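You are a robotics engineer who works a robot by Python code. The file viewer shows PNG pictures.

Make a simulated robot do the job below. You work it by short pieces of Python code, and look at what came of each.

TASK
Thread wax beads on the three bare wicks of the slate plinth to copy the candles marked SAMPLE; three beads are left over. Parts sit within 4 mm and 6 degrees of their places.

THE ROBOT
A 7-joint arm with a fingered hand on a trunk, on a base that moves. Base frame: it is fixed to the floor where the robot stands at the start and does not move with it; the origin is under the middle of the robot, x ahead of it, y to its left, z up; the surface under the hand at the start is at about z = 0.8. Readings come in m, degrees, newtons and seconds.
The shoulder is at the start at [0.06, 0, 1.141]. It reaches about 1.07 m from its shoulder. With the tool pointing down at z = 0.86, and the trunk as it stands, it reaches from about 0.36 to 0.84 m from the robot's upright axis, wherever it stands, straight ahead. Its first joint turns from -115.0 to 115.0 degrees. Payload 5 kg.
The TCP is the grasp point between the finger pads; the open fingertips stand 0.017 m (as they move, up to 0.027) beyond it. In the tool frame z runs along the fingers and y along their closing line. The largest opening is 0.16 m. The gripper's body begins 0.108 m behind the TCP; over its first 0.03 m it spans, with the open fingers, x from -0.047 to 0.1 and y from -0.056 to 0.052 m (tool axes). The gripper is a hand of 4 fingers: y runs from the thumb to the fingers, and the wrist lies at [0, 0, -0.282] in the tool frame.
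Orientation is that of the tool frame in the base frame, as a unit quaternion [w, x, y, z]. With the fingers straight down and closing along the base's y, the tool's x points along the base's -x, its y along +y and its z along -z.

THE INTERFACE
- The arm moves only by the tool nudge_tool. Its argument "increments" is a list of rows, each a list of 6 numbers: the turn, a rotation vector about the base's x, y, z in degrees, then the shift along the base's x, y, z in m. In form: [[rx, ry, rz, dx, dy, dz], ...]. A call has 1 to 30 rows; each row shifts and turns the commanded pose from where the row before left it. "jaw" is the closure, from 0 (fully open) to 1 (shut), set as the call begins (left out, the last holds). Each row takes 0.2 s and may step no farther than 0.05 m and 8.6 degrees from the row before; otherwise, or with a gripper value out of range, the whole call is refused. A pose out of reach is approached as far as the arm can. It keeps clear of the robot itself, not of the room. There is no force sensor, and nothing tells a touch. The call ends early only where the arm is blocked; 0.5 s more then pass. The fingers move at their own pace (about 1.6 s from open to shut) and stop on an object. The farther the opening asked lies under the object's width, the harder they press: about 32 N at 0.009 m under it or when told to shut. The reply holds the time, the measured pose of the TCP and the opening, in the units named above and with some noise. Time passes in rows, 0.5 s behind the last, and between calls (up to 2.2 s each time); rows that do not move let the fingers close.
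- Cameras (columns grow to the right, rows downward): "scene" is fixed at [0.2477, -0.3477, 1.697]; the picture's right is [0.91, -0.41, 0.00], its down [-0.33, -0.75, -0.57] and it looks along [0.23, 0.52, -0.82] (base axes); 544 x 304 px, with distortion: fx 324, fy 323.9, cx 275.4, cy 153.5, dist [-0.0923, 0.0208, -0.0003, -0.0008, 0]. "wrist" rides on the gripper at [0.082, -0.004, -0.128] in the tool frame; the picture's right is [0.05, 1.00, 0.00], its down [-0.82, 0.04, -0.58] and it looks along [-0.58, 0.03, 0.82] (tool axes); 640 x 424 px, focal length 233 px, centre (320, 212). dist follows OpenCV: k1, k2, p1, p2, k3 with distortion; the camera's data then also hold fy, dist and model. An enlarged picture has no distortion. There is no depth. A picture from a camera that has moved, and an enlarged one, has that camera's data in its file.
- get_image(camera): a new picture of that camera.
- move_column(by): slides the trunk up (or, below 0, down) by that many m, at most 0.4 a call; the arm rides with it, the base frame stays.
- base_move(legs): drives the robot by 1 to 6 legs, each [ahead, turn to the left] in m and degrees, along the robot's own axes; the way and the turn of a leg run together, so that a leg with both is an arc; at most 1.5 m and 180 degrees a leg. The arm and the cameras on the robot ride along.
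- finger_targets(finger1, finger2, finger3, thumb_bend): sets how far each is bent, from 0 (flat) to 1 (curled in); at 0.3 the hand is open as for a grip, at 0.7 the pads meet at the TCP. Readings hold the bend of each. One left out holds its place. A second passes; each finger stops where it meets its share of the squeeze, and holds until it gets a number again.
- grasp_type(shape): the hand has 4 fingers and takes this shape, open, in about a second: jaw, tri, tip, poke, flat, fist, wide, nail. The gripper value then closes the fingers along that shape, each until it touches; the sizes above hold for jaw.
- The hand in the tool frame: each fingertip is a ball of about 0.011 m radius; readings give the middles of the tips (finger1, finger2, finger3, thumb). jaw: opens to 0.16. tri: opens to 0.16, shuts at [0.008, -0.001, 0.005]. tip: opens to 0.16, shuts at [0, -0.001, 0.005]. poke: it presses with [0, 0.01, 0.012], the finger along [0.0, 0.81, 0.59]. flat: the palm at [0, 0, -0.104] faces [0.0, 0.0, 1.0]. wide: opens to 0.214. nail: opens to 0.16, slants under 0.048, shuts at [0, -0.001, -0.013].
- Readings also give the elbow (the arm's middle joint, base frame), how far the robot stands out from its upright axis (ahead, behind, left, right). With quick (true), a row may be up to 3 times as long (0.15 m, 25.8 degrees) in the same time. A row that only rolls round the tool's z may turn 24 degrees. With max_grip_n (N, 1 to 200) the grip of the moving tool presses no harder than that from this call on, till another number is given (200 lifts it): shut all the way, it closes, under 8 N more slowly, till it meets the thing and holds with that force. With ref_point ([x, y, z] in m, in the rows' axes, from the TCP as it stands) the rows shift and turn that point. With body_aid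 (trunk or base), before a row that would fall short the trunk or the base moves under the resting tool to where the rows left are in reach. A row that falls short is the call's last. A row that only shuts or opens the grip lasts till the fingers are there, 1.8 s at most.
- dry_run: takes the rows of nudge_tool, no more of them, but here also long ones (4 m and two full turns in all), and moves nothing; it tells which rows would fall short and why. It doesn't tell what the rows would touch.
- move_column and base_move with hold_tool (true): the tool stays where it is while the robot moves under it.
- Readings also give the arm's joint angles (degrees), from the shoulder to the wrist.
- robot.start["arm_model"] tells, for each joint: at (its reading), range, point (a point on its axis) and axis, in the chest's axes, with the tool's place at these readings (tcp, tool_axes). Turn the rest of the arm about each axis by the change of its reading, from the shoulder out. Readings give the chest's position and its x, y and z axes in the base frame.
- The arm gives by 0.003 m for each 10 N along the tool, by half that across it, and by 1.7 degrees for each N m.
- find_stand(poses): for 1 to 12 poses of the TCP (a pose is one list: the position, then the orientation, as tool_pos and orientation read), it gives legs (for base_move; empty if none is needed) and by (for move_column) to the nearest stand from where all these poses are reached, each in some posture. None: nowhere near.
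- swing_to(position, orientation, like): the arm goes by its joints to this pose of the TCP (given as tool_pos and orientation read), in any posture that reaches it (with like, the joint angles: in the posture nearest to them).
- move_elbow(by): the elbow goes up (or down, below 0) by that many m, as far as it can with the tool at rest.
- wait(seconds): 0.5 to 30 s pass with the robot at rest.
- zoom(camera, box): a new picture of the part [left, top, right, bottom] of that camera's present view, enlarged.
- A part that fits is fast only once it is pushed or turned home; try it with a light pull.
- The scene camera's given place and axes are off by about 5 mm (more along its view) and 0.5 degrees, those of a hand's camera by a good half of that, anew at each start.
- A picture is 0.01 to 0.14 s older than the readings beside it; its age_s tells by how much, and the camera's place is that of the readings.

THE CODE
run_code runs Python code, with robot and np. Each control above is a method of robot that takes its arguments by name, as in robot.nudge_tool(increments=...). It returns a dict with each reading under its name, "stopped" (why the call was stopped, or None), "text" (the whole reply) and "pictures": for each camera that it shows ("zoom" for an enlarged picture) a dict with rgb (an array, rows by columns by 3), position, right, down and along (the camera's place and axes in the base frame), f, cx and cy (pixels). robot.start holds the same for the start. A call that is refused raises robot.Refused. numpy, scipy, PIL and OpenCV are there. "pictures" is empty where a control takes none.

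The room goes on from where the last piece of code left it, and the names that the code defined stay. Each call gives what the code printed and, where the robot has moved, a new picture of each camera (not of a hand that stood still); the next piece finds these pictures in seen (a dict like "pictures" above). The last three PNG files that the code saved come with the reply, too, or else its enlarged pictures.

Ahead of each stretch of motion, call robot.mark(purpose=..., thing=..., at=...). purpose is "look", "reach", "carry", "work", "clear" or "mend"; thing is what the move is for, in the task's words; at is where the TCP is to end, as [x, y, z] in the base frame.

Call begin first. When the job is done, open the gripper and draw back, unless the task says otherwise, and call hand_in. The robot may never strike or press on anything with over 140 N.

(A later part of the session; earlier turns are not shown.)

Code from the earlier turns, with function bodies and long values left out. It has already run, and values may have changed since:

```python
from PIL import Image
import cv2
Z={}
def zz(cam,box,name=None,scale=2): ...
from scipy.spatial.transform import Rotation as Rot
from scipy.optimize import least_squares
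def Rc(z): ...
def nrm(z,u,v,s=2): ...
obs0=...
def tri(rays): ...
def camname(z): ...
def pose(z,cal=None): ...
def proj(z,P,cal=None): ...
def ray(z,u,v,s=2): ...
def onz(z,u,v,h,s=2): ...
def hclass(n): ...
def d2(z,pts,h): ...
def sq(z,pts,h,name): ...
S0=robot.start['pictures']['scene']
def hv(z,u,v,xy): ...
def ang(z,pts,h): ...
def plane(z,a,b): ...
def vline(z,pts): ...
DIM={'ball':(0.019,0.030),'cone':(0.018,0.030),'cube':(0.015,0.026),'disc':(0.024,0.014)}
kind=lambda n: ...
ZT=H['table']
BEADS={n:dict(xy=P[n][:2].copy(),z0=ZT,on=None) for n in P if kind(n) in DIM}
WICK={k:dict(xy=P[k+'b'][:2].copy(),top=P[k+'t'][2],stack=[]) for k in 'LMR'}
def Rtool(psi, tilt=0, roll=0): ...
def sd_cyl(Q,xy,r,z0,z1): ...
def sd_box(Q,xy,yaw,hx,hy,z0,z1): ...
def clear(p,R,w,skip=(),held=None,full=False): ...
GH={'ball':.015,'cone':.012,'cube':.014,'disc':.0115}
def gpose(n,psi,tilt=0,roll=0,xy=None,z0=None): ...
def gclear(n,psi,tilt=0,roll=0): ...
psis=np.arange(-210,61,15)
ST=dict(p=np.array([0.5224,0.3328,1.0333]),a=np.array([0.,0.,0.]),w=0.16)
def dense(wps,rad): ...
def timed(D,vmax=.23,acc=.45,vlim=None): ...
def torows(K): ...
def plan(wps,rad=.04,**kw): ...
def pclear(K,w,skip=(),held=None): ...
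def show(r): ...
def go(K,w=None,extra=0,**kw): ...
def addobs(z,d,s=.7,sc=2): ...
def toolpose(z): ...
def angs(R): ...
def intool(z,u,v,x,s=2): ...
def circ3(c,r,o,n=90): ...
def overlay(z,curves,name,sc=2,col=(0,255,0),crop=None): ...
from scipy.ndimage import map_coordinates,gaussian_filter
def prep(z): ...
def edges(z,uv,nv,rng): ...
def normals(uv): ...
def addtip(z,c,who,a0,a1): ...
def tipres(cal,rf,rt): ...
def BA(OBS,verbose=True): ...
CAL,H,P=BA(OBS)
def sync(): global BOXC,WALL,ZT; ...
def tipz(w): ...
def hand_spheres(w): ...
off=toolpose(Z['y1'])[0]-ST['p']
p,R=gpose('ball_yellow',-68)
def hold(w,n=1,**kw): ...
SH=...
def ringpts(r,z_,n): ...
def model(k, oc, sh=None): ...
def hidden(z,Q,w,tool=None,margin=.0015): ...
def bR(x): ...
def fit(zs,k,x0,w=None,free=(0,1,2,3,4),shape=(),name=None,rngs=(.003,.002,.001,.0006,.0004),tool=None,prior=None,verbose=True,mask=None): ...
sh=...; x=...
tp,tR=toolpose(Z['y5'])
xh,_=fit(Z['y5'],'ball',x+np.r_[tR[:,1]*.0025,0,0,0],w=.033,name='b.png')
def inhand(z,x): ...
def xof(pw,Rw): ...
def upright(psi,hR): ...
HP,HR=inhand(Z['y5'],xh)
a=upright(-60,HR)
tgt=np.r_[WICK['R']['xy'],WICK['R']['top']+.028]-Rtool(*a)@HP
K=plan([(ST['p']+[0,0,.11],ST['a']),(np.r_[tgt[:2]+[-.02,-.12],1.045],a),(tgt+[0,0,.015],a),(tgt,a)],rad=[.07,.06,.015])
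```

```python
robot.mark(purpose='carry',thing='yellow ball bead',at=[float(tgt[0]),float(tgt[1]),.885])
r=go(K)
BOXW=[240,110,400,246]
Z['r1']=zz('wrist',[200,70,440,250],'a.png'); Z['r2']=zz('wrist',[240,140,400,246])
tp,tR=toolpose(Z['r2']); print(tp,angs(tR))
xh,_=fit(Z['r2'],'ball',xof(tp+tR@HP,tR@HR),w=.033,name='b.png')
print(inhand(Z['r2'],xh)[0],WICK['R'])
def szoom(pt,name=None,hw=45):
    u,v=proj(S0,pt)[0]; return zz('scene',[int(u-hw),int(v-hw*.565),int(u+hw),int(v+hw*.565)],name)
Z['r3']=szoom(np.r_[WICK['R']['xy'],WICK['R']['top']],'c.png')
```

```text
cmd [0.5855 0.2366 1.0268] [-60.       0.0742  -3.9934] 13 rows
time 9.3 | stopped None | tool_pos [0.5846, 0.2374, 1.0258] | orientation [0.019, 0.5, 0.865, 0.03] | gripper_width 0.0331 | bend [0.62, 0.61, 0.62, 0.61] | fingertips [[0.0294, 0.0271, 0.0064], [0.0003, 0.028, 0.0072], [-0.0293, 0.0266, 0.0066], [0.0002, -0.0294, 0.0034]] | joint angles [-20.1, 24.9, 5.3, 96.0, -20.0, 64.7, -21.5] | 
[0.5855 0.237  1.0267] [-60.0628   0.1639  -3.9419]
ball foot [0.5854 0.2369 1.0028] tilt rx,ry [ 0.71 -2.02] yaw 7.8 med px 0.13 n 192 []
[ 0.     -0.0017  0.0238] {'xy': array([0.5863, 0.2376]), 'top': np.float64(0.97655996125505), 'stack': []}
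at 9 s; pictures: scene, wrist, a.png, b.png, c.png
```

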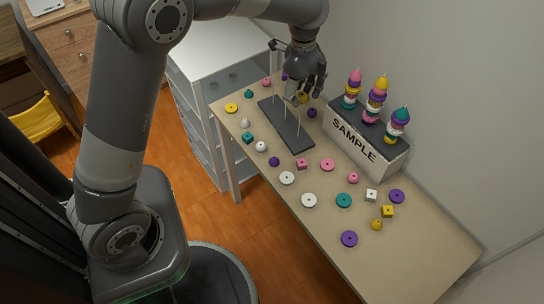

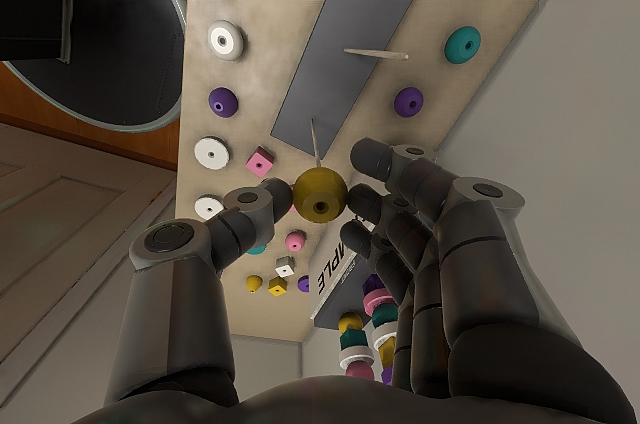

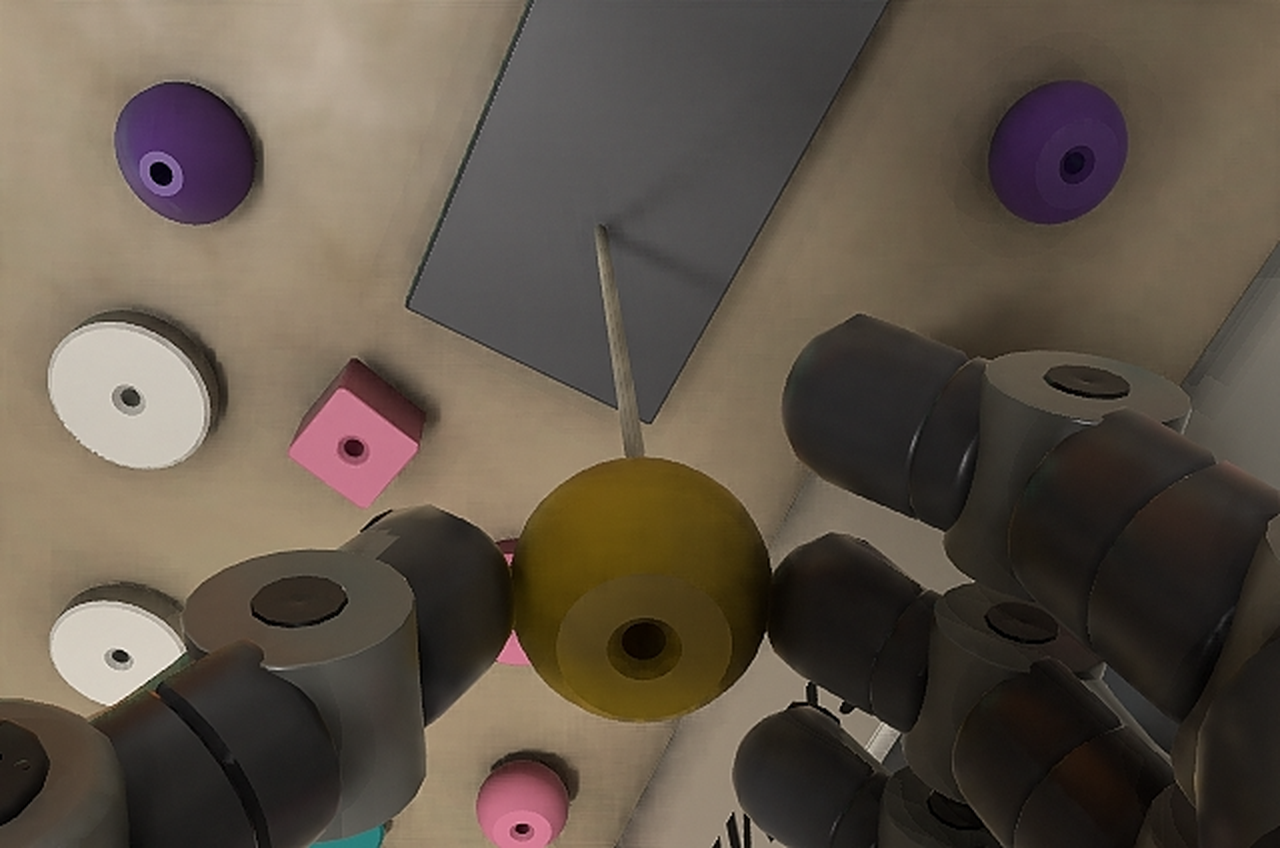

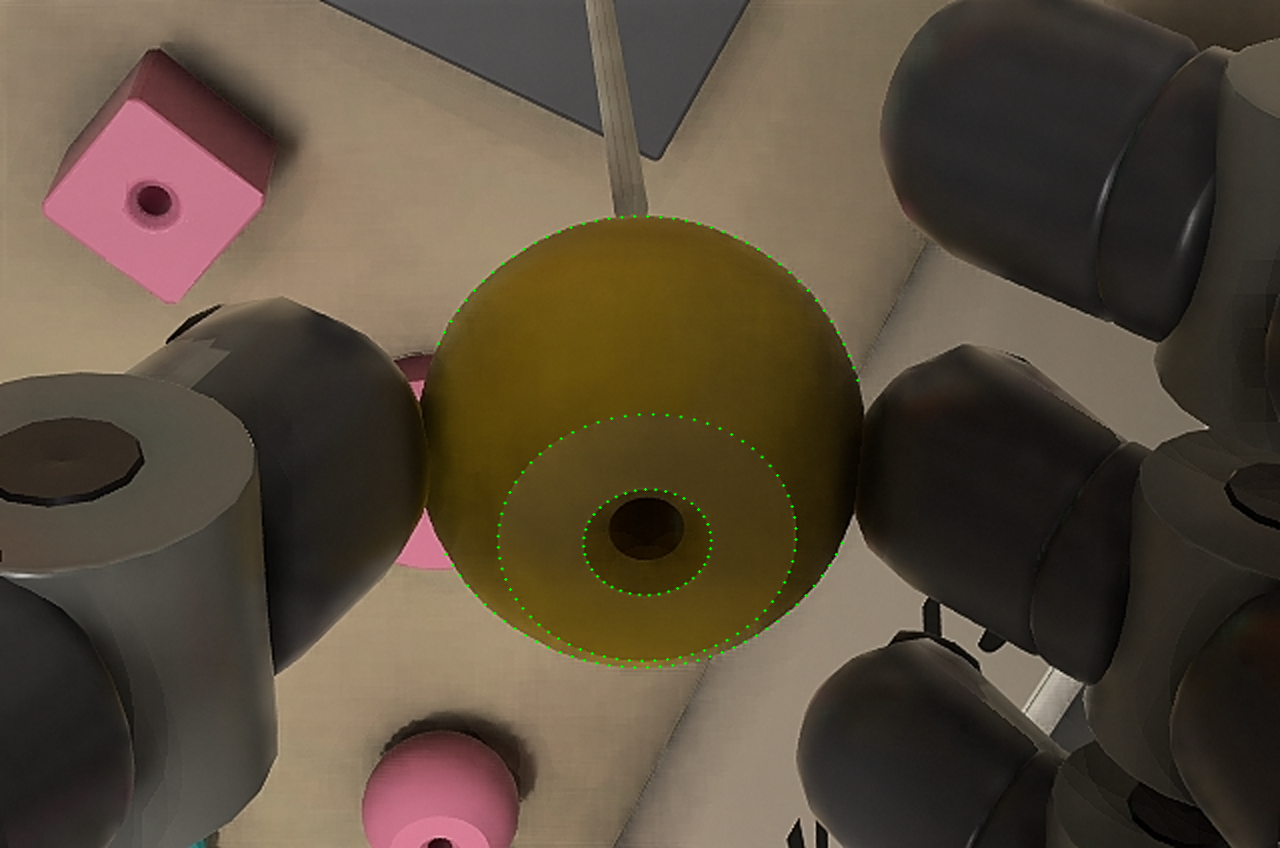

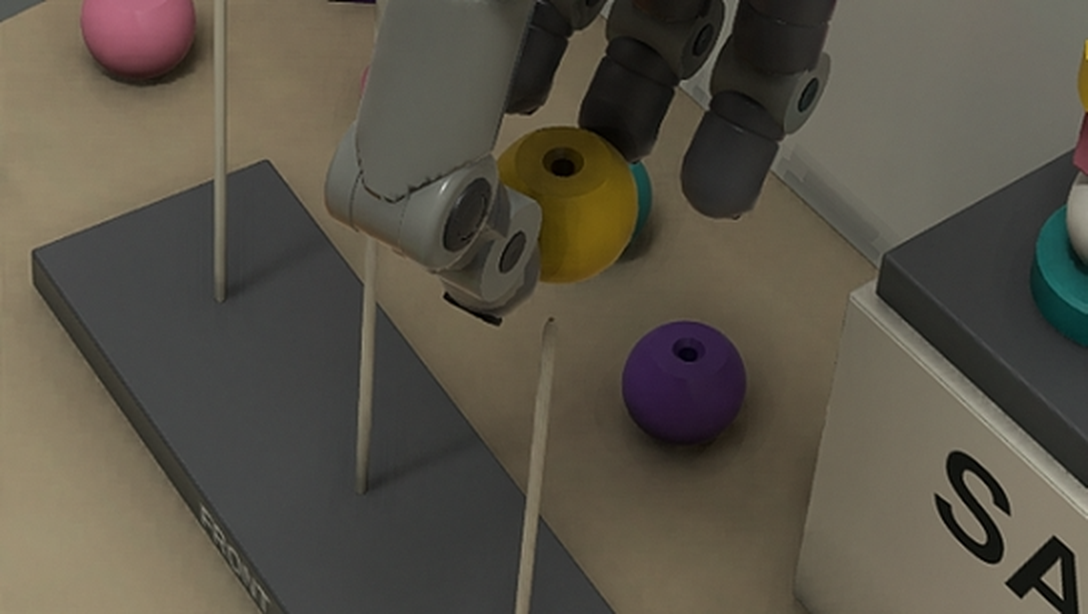

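```python
import time
def wzoom(pt,name=None,hw=54,base=None):
    b=base or robot.get_image(camera='wrist')['pictures']['wrist']
    u,v=proj(b,pt)[0]; hh=hw*424/640; u=np.clip(u,hw,640-hw); v=np.clip(v,hh,424-hh)
    return zz('wrist',[int(u-hw),int(v-hh),int(u+hw),int(v+hh)],name)
def x0of(n): 
    b=BEADS[n]; return np.r_[b['xy'],b['z0'],0,0,np.radians(b.get('yaw',0))]
def xtop(n):
    x=x0of(n); x[2]=P[n][2]-SH[kind(n)]['h']; return x
wb=seen['wrist']
ZB={n:wzoom(P[n],base=wb) for n in['cone_purple','disc_white1','cube_pink','ball_white','ball_purple','ball_teal']}
x,sh=fit([Z['y2'],Z['w4']],'disc',xtop('disc_white2'),free=(0,1,2),shape=[('disc','R'),('disc','c'),('disc','h')],rngs=(.001,.001,.0006,.0004))
x,sh=fit([ZB['disc_white1'],Z['w3'],Z['p5']],'disc',xtop('disc_white1'),free=(0,1,2),shape=[('disc','R'),('disc','c'),('disc','h')],rngs=(.001,.001,.0006,.0004),name='a.png')
x,sh=fit([ZB['cube_pink'],Z['w3'],Z['p5']],'cube',xtop('cube_pink'),free=(0,1,2,5),shape=[('cube','a'),('cube','h')],rngs=(.002,.001,.0006,.0004),name='b.png')
for n in['ball_white','ball_purple','ball_teal']: fit(ZB[n],'ball',xtop(n),free=(0,1,2)); print(P[n])
fit(Z['w3'],'ball',xtop('ball_white'),free=(0,1,2)); fit(Z['w1'],'ball',xtop('ball_teal'),free=(0,1,2)); fit(Z['y2'],'ball',xtop('ball_pink2'),free=(0,1,2)); fit(Z['p7'],'ball',xtop('ball_yellow'),free=(0,1,2))
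Z['cs']=zz('wrist',[0,330,110,424],'c.png') if 0 else wzoom(P['cone_yellow'],'c.png',base=wb)
```

```text
disc foot [0.5179 0.0206 0.805 ] tilt rx,ry [0. 0.] yaw 0.0 med px 0.17 n 432 [('R', np.float64(23.76)), ('c', np.float64(1.49)), ('h', np.float64(13.88))]
disc foot [0.4896 0.1174 0.804 ] tilt rx,ry [0. 0.] yaw 0.0 med px 0.39 n 648 [('R', np.float64(23.75)), ('c', np.float64(1.5)), ('h', np.float64(14.65))]
cube foot [0.554  0.1434 0.8045] tilt rx,ry [0. 0.] yaw -10.7 med px 0.42 n 480 [('a', np.float64(14.98)), ('h', np.float64(25.71))]
ball foot [0.4592 0.2576 0.8014] tilt rx,ry [0. 0.] yaw 0.0 med px 0.19 n 220 []
[0.4601 0.2569 0.8346]
ball foot [0.6885 0.3257 0.8   ] tilt rx,ry [0. 0.] yaw 0.0 med px 0.17 n 217 []
[0.6861 0.3253 0.8346]
ball foot [0.6977 0.4073 0.8009] tilt rx,ry [0. 0.] yaw 0.0 med px 0.17 n 220 []
[0.6955 0.4054 0.8346]
ball foot [0.4605 0.256  0.8   ] tilt rx,ry [0. 0.] yaw 0.0 med px 0.16 n 220 []
ball foot [0.6989 0.4061 0.8012] tilt rx,ry [0. 0.] yaw 0.0 med px 0.16 n 217 []
ball foot [0.6796 0.0304 0.803 ] tilt rx,ry [0. 0.] yaw 0.0 med px 0.13 n 210 []
ball foot [ 0.5314 -0.0561  0.7901] tilt rx,ry [0. 0.] yaw 0.0 med px 0.14 n 220 []
at 9 s; pictures: a.png, b.png, c.png
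```

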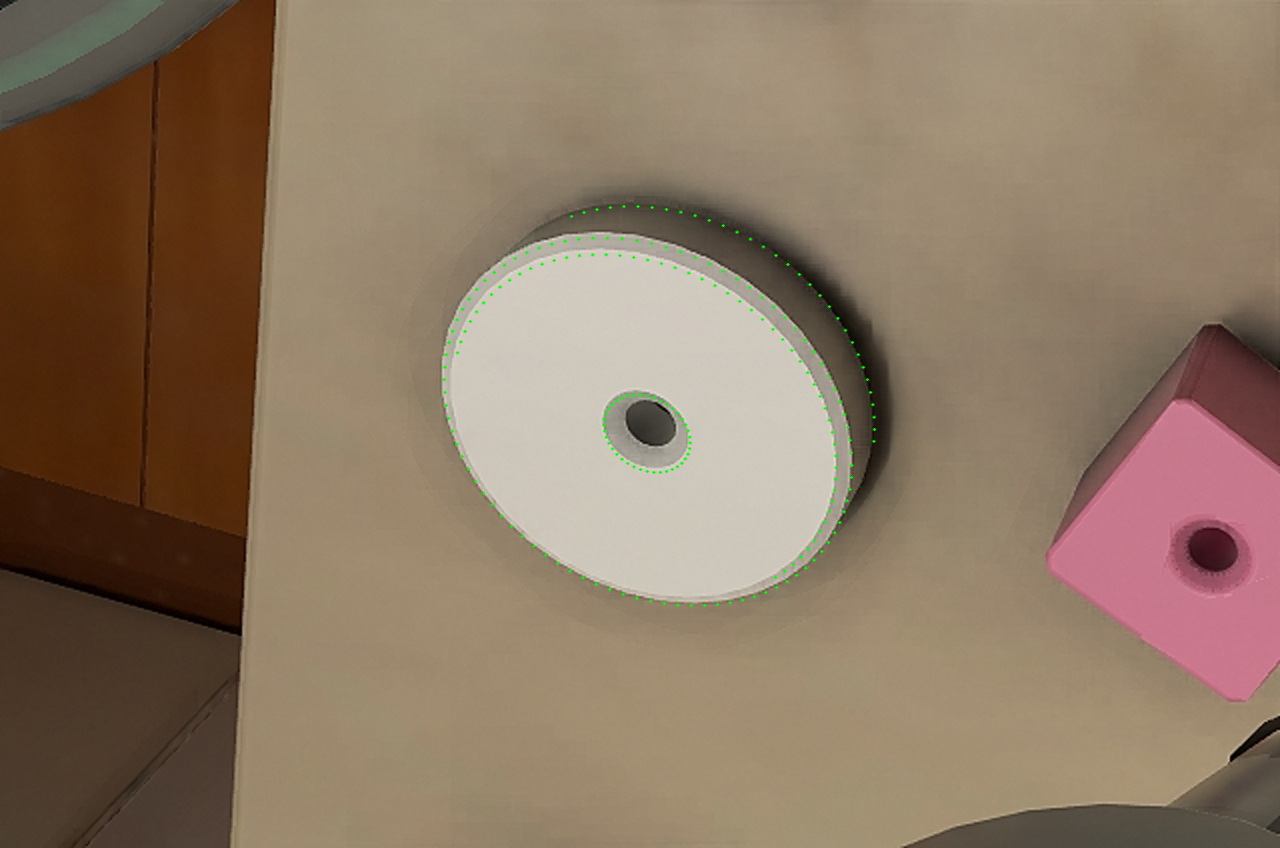

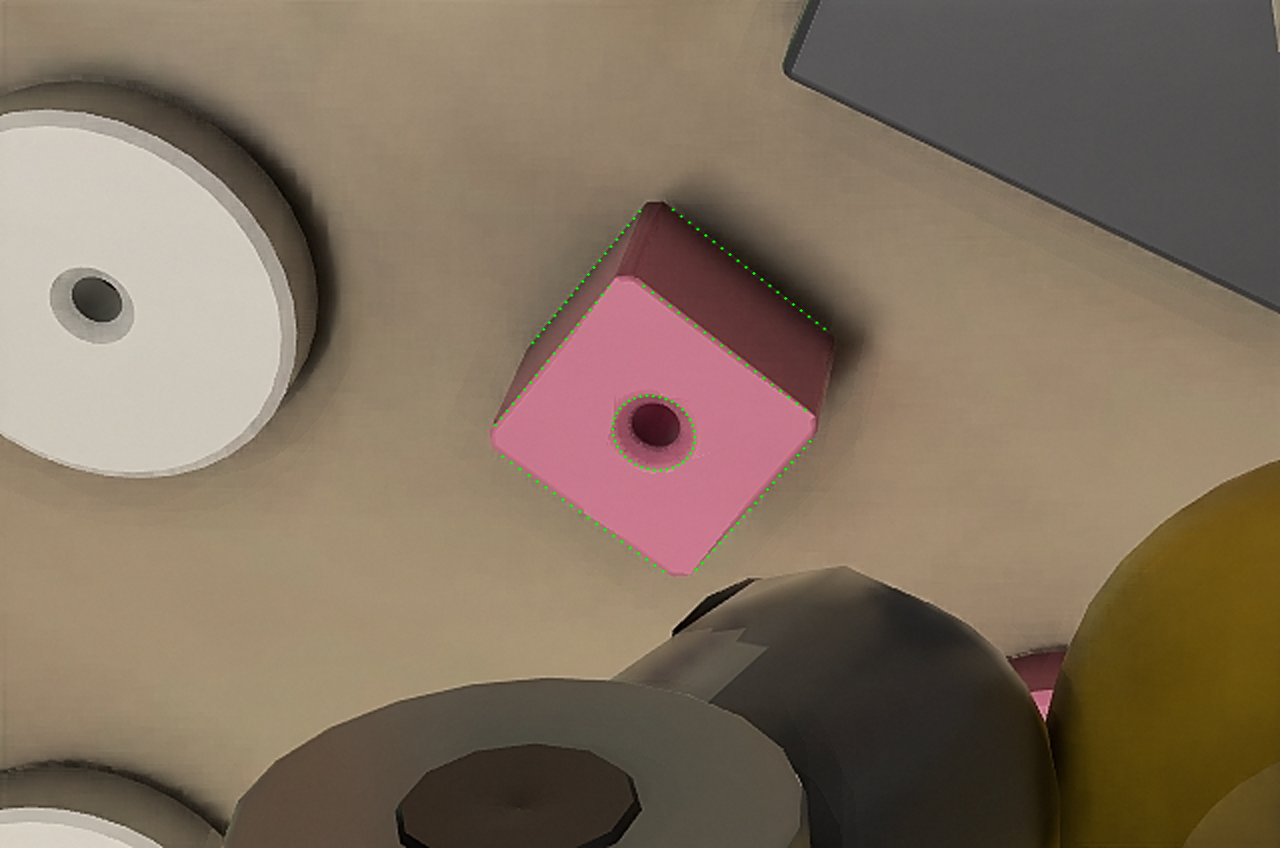

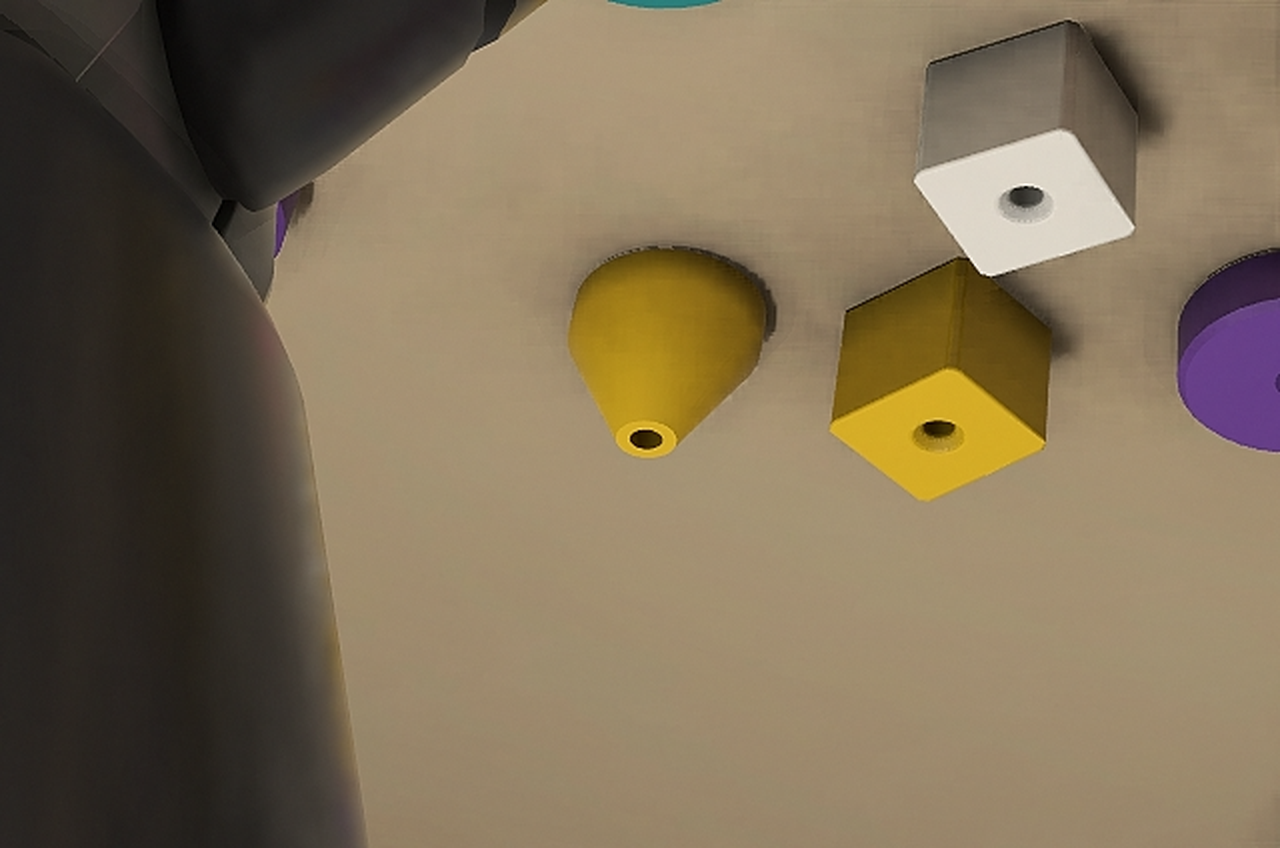

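```python
SH['disc']=dict(R=.02398,h=.014,c=.0015); SH['cube']=dict(a=.015,h=.026,c=.002); SH['cone']['h']=.030
def xfrom(z,n,uv=None):
    x=x0of(n); h=SH[kind(n)]['h']
    x[2]=.801 if camname(z)=='wrist' else ZSC
    if uv is None: uv=proj(z,P[n])[0]
    x[:2]=onz(z,*uv,x[2]+h,1)[:2]; return x
ZSC=.792
# cone profile, each view with its own place
res=[]
for z,n in[(Z['cs'],'cone_yellow'),(Z['w2'],'cone_white'),(Z['w2'],'cone_teal'),(Z['w3'],'cone_purple')]:
    x,_=fit(z,'cone',xfrom(z,n),free=(0,1),rngs=(.002,.001))
z=Z['cs']; SH['cone']['prof']=[(0,.015),(.003,.0168),(.006,.0176),(.009,.018),(.012,.0175),(.016,.0152),(.022,.011),(.030,.0055)]
xc=xfrom(z,'cone_yellow',np.array([646.5/2-.5,439.5/2-.5]))
x,sh=fit(z,'cone',xc,free=(0,1),shape=[('cone',i) for i in range(8)]+[('cone','rt'),(None,'hole')],rngs=(.002,.001,.0006,.0004),name='a.png')
Z['cs2']=zz('scene',[370,100,430,134],'b.png')
```

```text
cone foot [ 0.6647 -0.1344  0.801 ] tilt rx,ry [0. 0.] yaw 0.0 med px 1.04 n 152 []
cone foot [0.4498 0.3786 0.801 ] tilt rx,ry [0. 0.] yaw 0.0 med px 0.41 n 180 []
cone foot [0.5145 0.5122 0.801 ] tilt rx,ry [0. 0.] yaw 0.0 med px 0.63 n 180 []
cone foot [0.4793 0.1894 0.801 ] tilt rx,ry [0. 0.] yaw 0.0 med px 0.47 n 180 []
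cone foot [ 0.6651 -0.1355  0.801 ] tilt rx,ry [0. 0.] yaw 0.0 med px 0.08 n 150 [(0, np.float64(17.65)), (1, np.float64(18.23)), (2, np.float64(-664.69)), (3, np.float64(18.13)), (4, np.float64(-352.31)), (5, np.float64(13.31)), (6, np.float64(7.88)), (7, np.float64(4.44)), ('rt', np.float64(5.54)), ('hole', np.float64(2.91))]
at 9 s; pictures: a.png, b.png
```

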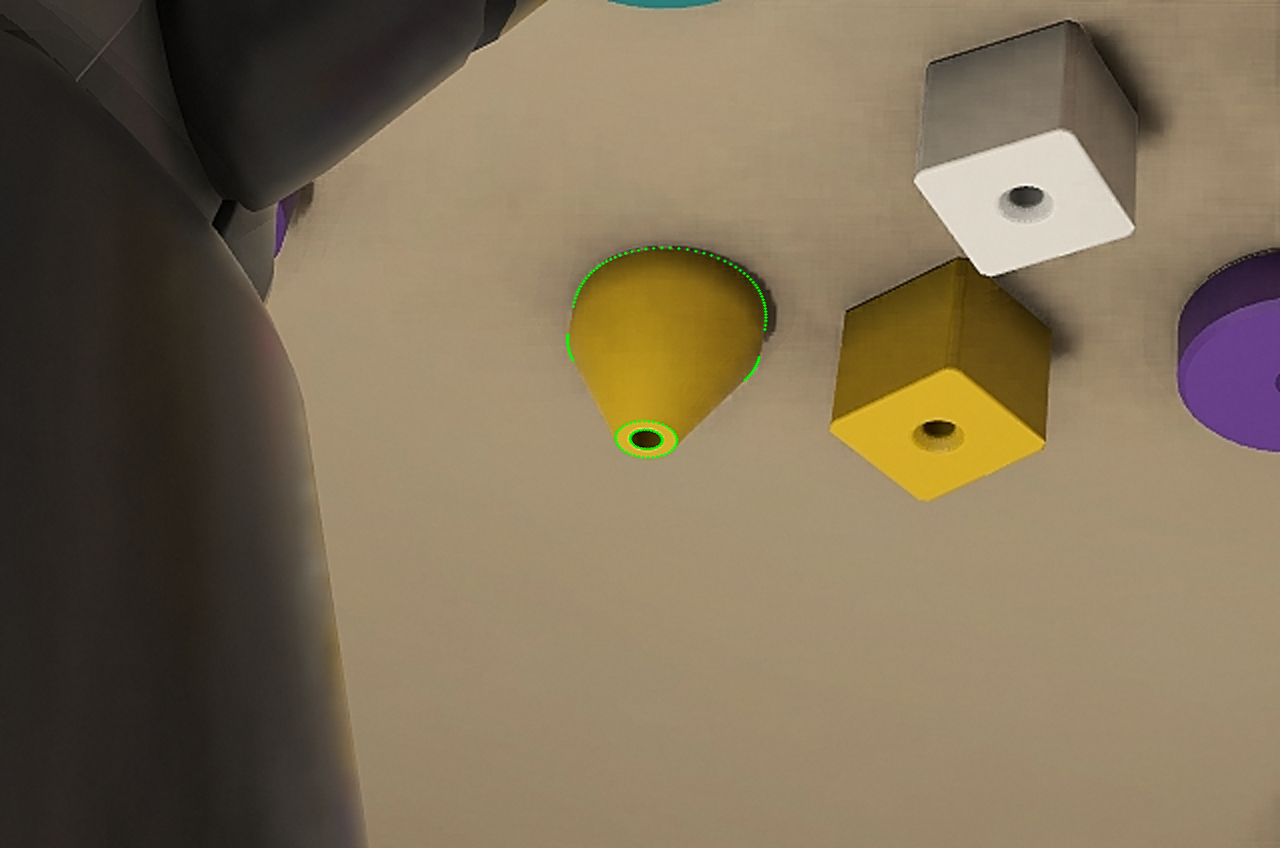

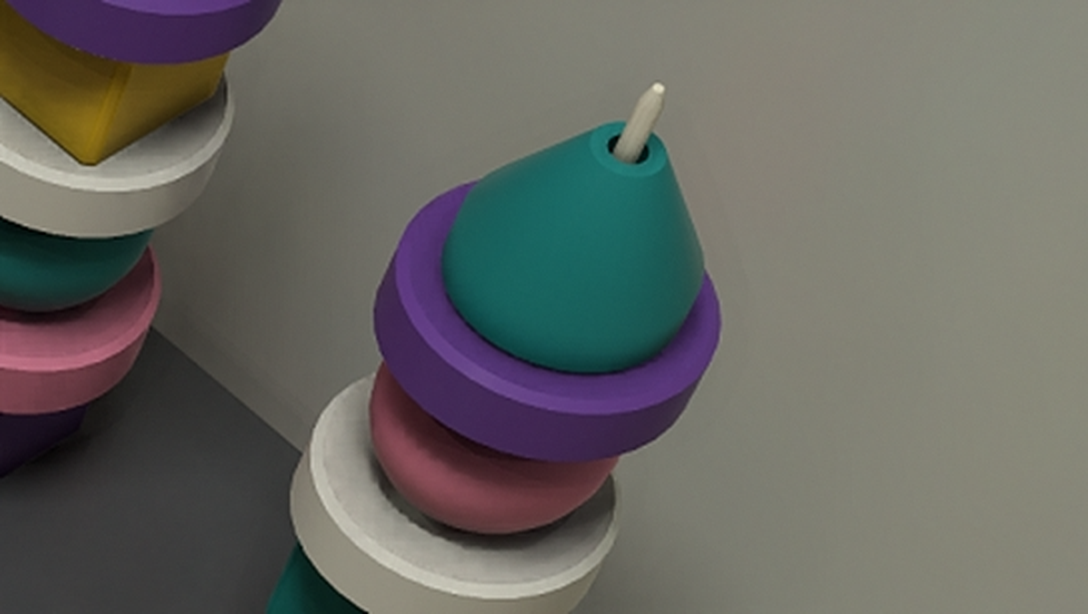

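```python
_model_old=model
def model(k,oc,sh=None):
    sh=sh or SH
    if k!='cone': return _model_old(k,oc,sh)
    m=sh[k]; out=[ringpts(m['rt'],m['h'],40),ringpts(sh['hole'],m['h'],30)]
    zs=np.array([0,m['c'],m['zc'],m['h']]); rs=np.array([m['R']-m['c'],m['R'],m['R'],m['rt']])
    c=np.array([0,0,.010]); d=c-oc; d/=np.linalg.norm(d); a=np.cross(d,[0,0,1]); a/=np.linalg.norm(a); b=np.cross(d,a)
    an=np.linspace(0,2*np.pi,110,endpoint=False); N=np.outer(np.cos(an),a)+np.outer(np.sin(an),b); T=np.cross(d,N); Nn=N.copy()
    for it in range(3):
        hh=np.linalg.norm(Nn[:,:2],axis=1); i=(np.outer(hh,rs)+np.outer(Nn[:,2],zs)).argmax(1)
        C=np.c_[Nn[:,:2]/hh[:,None]*rs[i][:,None],zs[i]]; Nn=np.cross(T,C-oc); Nn/=np.linalg.norm(Nn,axis=1)[:,None]; Nn*=np.sign((Nn*N).sum(1))[:,None]
    out.append((C,T,i<3))
    sl=(m['R']-m['rt'])/(m['h']-m['zc']); rho=np.linalg.norm(oc[:2]); cs=(m['R']+sl*(m['zc']-oc[2]))/rho
    for sg in(-1,1):
        ph=np.arctan2(oc[1],oc[0])+sg*np.arccos(np.clip(cs,-1,1)); u=np.array([np.cos(ph),np.sin(ph),0])
        A=u*m['R']+[0,0,m['zc']]; B=u*m['rt']+[0,0,m['h']]; t=np.linspace(.1,.9,14)[:,None]
        out.append((A+(B-A)*t,np.tile((B-A)/np.linalg.norm(B-A),(14,1)),np.full(14,abs(cs)<.95)))
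    return tuple(np.concatenate([o[j] if len(o)>j else np.ones(len(o[0]),bool) for o in out]) for j in range(3))
SH['cone']=dict(h=.030,rt=.0055,R=.018,zc=.010,c=.001)
x,sh=fit(Z['cs'],'cone',xc,free=(0,1),shape=[('cone',q) for q in('R','zc','c','rt','h')],rngs=(.002,.001,.0006,.0004),name='a.png')
for z,n in[(Z['w2'],'cone_white'),(Z['w2'],'cone_teal'),(Z['w3'],'cone_purple'),(Z['w4'],'cone_yellow'),(Z['p3'],'cone_teal'),(Z['p7'],'cone_yellow')]:
    x,_=fit(z,'cone',xfrom(z,n),free=(0,1),shape=[('cone',q) for q in('R','zc','rt')],rngs=(.002,.001,.0006,.0004))
```

```text
cone foot [ 0.6642 -0.1327  0.801 ] tilt rx,ry [0. 0.] yaw 0.0 med px 0.15 n 176 [('R', np.float64(17.81)), ('zc', np.float64(11.33)), ('c', np.float64(2.24)), ('rt', np.float64(5.48)), ('h', np.float64(32.1))]
cone foot [0.4498 0.3786 0.801 ] tilt rx,ry [0. 0.] yaw 0.0 med px 0.13 n 180 [('R', np.float64(17.89)), ('zc', np.float64(9.5)), ('rt', np.float64(5.51))]
cone foot [0.5147 0.5125 0.801 ] tilt rx,ry [0. 0.] yaw 0.0 med px 0.08 n 198 [('R', np.float64(18.03)), ('zc', np.float64(8.83)), ('rt', np.float64(5.52))]
cone foot [0.4793 0.1894 0.801 ] tilt rx,ry [0. 0.] yaw 0.0 med px 0.09 n 180 [('R', np.float64(17.97)), ('zc', np.float64(9.13)), ('rt', np.float64(5.5))]
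cone foot [ 0.6665 -0.1353  0.801 ] tilt rx,ry [0. 0.] yaw 0.0 med px 0.16 n 176 [('R', np.float64(18.09)), ('zc', np.float64(8.65)), ('rt', np.float64(5.51))]
cone foot [0.5176 0.5233 0.792 ] tilt rx,ry [0. 0.] yaw 0.0 med px 0.1 n 180 [('R', np.float64(18.18)), ('zc', np.float64(8.52)), ('rt', np.float64(5.54))]
cone foot [ 0.6697 -0.1263  0.792 ] tilt rx,ry [0. 0.] yaw 0.0 med px 0.11 n 180 [('R', np.float64(18.16)), ('zc', np.float64(8.26)), ('rt', np.float64(5.54))]
at 9 s; pictures: a.png
```

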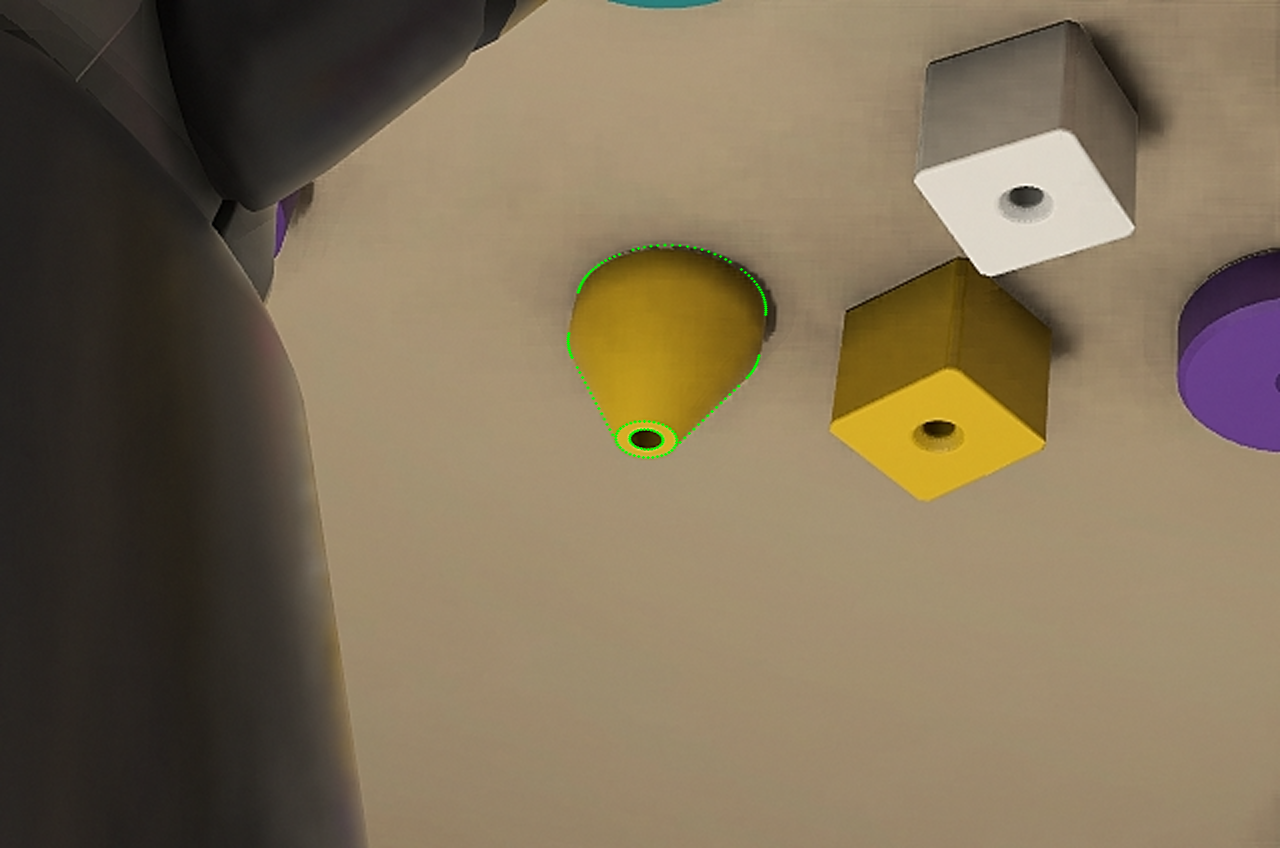

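```python
SH['cone']=dict(h=.030,rt=.0055,R=.01797,zc=.009,c=.0007)
BO=[]   # bead observations: (picture, name, uv of top middle, depth, sd px, sd depth)
def beadobs(z,n,w=None,uv=None,name=None,z0=None):
    k=kind(n); x=xfrom(z,n,uv)
    if z0 is not None: x=np.r_[BEADS[n]['xy'],z0,x[3:]]
    x,_=fit(z,k,x,w=w,free=(0,1,5) if k=='cube' else (0,1),rngs=(.003,.0015,.001),verbose=False)
    x,_=fit(z,k,x,w=w,free=(0,1,2,5) if k=='cube' else (0,1,2),rngs=(.001,.0006,.0004),verbose=False,name=name)
    T=x[:3]+[0,0,SH[k]['h']]; o,R=pose(z); dep=(T-o)@R[:,2]; rpx=z['f']*.02/dep
    BO.append((z,n,proj(z,T)[0],dep,.25,dep*.15/rpx)); return x
for k,o in obs0.items():
    for n,(u,v) in o.items():
        if kind(n) in DIM and not (k,n) in[('w1','cone_pink'),('w1','ball_purple'),('w4','disc_purple2'),('p5','disc_white2'),('p2','cone_purple'),('p3','cube_purple'),('p3','cone_pink')]:
            x=beadobs(Z[k],n,uv=np.array([(u+.5)/2-.5,(v+.5)/2-.5])); print(k,n,x[:3],np.degrees(x[5]).round(1))
for z,n,w in[(Z['y1'],'ball_yellow',.054),(Z['y4'],'ball_yellow',.054),(Z['y1'],'disc_purple1',.054),(Z['y2'],'disc_white2',.054),(Z['y2'],'ball_pink2',.054)]+[(z,n,.034) for n,z in ZB.items()]+[(Z['cs'],n,None) for n in('cone_yellow','cube_yellow','cube_white')]:
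    x=beadobs(z,n,w); print(n,x[:3],np.degrees(x[5]).round(1))
```

```text
w1 ball_teal [0.6989 0.4061 0.8012] 0.0
w2 cube_teal [0.4335 0.3105 0.8009] 19.3
w2 cone_white [0.4498 0.3787 0.8003] 0.0
w2 disc_yellow [0.4286 0.4689 0.8012] 0.0
w2 cone_teal [0.5147 0.5126 0.8007] 0.0
w3 disc_white1 [0.4902 0.1154 0.8017] 0.0
w3 cone_purple [0.4794 0.1892 0.8007] 0.0
w3 ball_white [0.4605 0.256  0.8   ] 0.0
w3 cube_pink [0.5554 0.1411 0.8012] -10.8
w4 disc_white2 [0.5187 0.0177 0.8017] 0.0
w4 ball_yellow [ 0.5276 -0.065   0.8013] 0.0
w4 disc_teal [ 0.616  -0.0243  0.8033] 0.0
w4 cone_yellow [ 0.6665 -0.1353  0.8011] 0.0
w4 cube_yellow [ 0.7134 -0.1113  0.8038] -25.5
w4 cube_white [ 0.6977 -0.047   0.8027] -37.4
p1 ball_teal [0.7013 0.4148 0.794 ] 0.0
p1 ball_purple [0.6946 0.3376 0.7883] 0.0
p2 ball_white [0.4657 0.2724 0.7826] 0.0
p3 ball_pink1 [0.5994 0.5433 0.7971] 0.0
p3 cone_teal [0.5168 0.5207 0.7946] 0.0
p4 cone_white [0.4491 0.3761 0.8071] 0.0
p4 cube_teal [0.4349 0.316  0.7983] 19.2
p4 disc_yellow [0.43   0.4748 0.7973] 0.0
p5 cube_pink [0.5575 0.1485 0.7948] -10.7
p5 disc_pink [0.6349 0.1145 0.7958] 0.0
p5 disc_white1 [0.4924 0.1223 0.7949] 0.0
p5 ball_pink2 [0.6836 0.0353 0.7929] 0.0
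p6 disc_teal [ 0.6175 -0.0201  0.7983] 0.0
p6 cube_white [ 0.6992 -0.0419  0.7976] -37.4
p6 disc_purple2 [ 0.7765 -0.0752  0.7975] 0.0
p6 cube_yellow [ 0.7167 -0.1071  0.7956] -25.4
p7 ball_yellow [ 0.5314 -0.0561  0.7901] 0.0
p7 cone_yellow [ 0.6684 -0.127   0.7945] 0.0
p7 disc_purple1 [ 0.5713 -0.1317  0.7967] 0.0
ball_yellow [ 0.5268 -0.0615  0.8028] 0.0
ball_yellow [ 0.5269 -0.0619  0.8019] 0.0
disc_purple1 [ 0.5688 -0.1348  0.8038] 0.0
disc_white2 [0.5181 0.0207 0.8029] 0.0
ball_pink2 [0.6796 0.0304 0.8029] 0.0
cone_purple [0.478  0.1907 0.8014] 0.0
disc_white1 [0.489  0.1167 0.8026] 0.0
cube_pink [0.554  0.1428 0.8027] -10.8
ball_white [0.4592 0.2576 0.8014] 0.0
ball_purple [0.6885 0.3257 0.8   ] 0.0
ball_teal [0.6977 0.4073 0.8009] 0.0
cone_yellow [ 0.6646 -0.1338  0.8022] 0.0
cube_yellow [ 0.7134 -0.1128  0.8028] -25.4
cube_white [ 0.6966 -0.0461  0.8034] -37.5
at 9 s; pictures: none, as the robot has not moved
```

```python
def wickline(z,xy,z0,z1,w=None,rng=.003,name=None,mask=None,tool=None):
    # middle line of a wick in the picture: returns points (n,2) and heights
    hs=np.linspace(z0,z1,40); Q=np.c_[np.tile(xy,(40,1)),hs]; V=~hidden(z,Q,w,tool,margin=.004)
    if mask is not None: V&=mask(Q)
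    uv=proj(z,Q); d=uv[-1]-uv[0]; d/=np.linalg.norm(d); nv=np.tile([d[1],-d[0]],(40,1)); o,R=pose(z); ppm=z['f']/((Q-o)@R[:,2])
    Hh,Ww=z['rgb'].shape[:2]; V&=(uv[:,0]>8)&(uv[:,0]<Ww-8)&(uv[:,1]>4)&(uv[:,1]<Hh-4)
    L=prep(z); hw=np.linalg.norm(proj(z,Q+.002*np.cross([0,0,1],(Q-o))/np.linalg.norm(np.cross([0,0,1],Q-o),axis=1)[:,None])-uv,axis=1)
    def G(off):
        p=uv+nv*off[:,None]; f=lambda q:np.stack([map_coordinates(L[...,c],[q[:,1],q[:,0]],order=1,mode='nearest') for c in range(3)],-1)
        return np.minimum(np.linalg.norm(f(p+nv*.7)-f(p-nv*.7),axis=1),12)
    offs=np.arange(-rng,rng,.00005); sc=[(np.sqrt(G(q*ppm+hw)*G(q*ppm-hw)))[V].sum() for q in offs]; q=offs[int(np.argmax(sc))]
    e1,g1=edges(z,uv+nv*(q*ppm+hw)[:,None],nv,max(1.2,hw.min()*.45)); e2,g2=edges(z,uv+nv*(q*ppm-hw)[:,None],nv,max(1.2,hw.min()*.45))
    V&=(g1>1.5)&(g2>1.5); m=(e1+e2)/2
    if name:
        im=cv2.resize(z['rgb'],None,fx=2,fy=2,interpolation=cv2.INTER_CUBIC)
        for u,v in np.r_[e1[V],e2[V]]: cv2.circle(im,(int((u*2+.5)*16),int((v*2+.5)*16)),14,(0,255,0),-1,cv2.LINE_AA,4)
        Image.fromarray(im).save(name)
    return dict(z=z,m=m[V],h=hs[V],nv=nv[0],ppm=ppm[V],dia=np.median((np.linalg.norm(e1-e2,axis=1)/hw*2)[V]))
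def lres(l,xy,cal=None):
    return (proj(l['z'],np.c_[np.tile(xy,(len(l['h']),1)),l['h']],cal)-l['m'])@l['nv']
WL=[]
for z,k,a,b in[(Z['w1'],'L',.83,.95),(Z['w1'],'M',.83,1.0),(Z['w1'],'R',.83,.96),(Z['r3'],'L',.83,.95),(Z['r3'],'M',.83,.94),(Z['r3'],'R',.85,.96),(Z['p1'],'R',.83,.96),(Z['r1'],'R',.83,.96),(Z['r2'],'R',.90,.965)]:
    l=wickline(z,WICK[k]['xy'],a,b); WL.append((k,l)); r=lres(l,WICK[k]['xy'])/l['ppm']*1000; print(k,len(r),r.mean().round(2),r.std().round(2),'dia',l['dia'].round(2))
Z['r4']=zz('wrist',[325,10,432,81],'a.png')
l=wickline(Z['r4'],WICK['M']['xy'],.83,1.0,name='a.png'); WL.append(('M',l)); print(lres(l,WICK['M']['xy'])/l['ppm']*1000)
Z['r5']=zz('wrist',[262,95,369,166],'b.png')
```

```text
L 40 0.07 0.06 dia 3.43
M 40 0.09 0.08 dia 3.52
R 40 0.25 0.1 dia 3.45
L 36 0.17 0.17 dia 3.62
M 36 -0.42 0.13 dia 3.48
R 35 0.16 0.07 dia 3.49
R 37 0.01 0.04 dia 3.39
R 40 -0.39 0.06 dia 3.68
R 34 -0.46 0.06 dia 3.64
[-0.9789 -1.0902 -1.1007 -1.1049 -1.1118 -1.1506 -1.138  -1.1618 -1.1881 -1.1842 -1.1967 -1.2341 -1.2393 -1.2523 -1.2698 -1.2787 -1.3127 -1.3324 -1.3387
 -1.3691 -1.3719 -1.4014 -1.4036 -1.4376 -1.4248 -1.4476 -1.4608 -1.4743 -1.4952 -1.5042 -1.5314 -1.543  -1.5385 -1.5427 -1.5692]
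at 9 s; pictures: a.png, b.png
```

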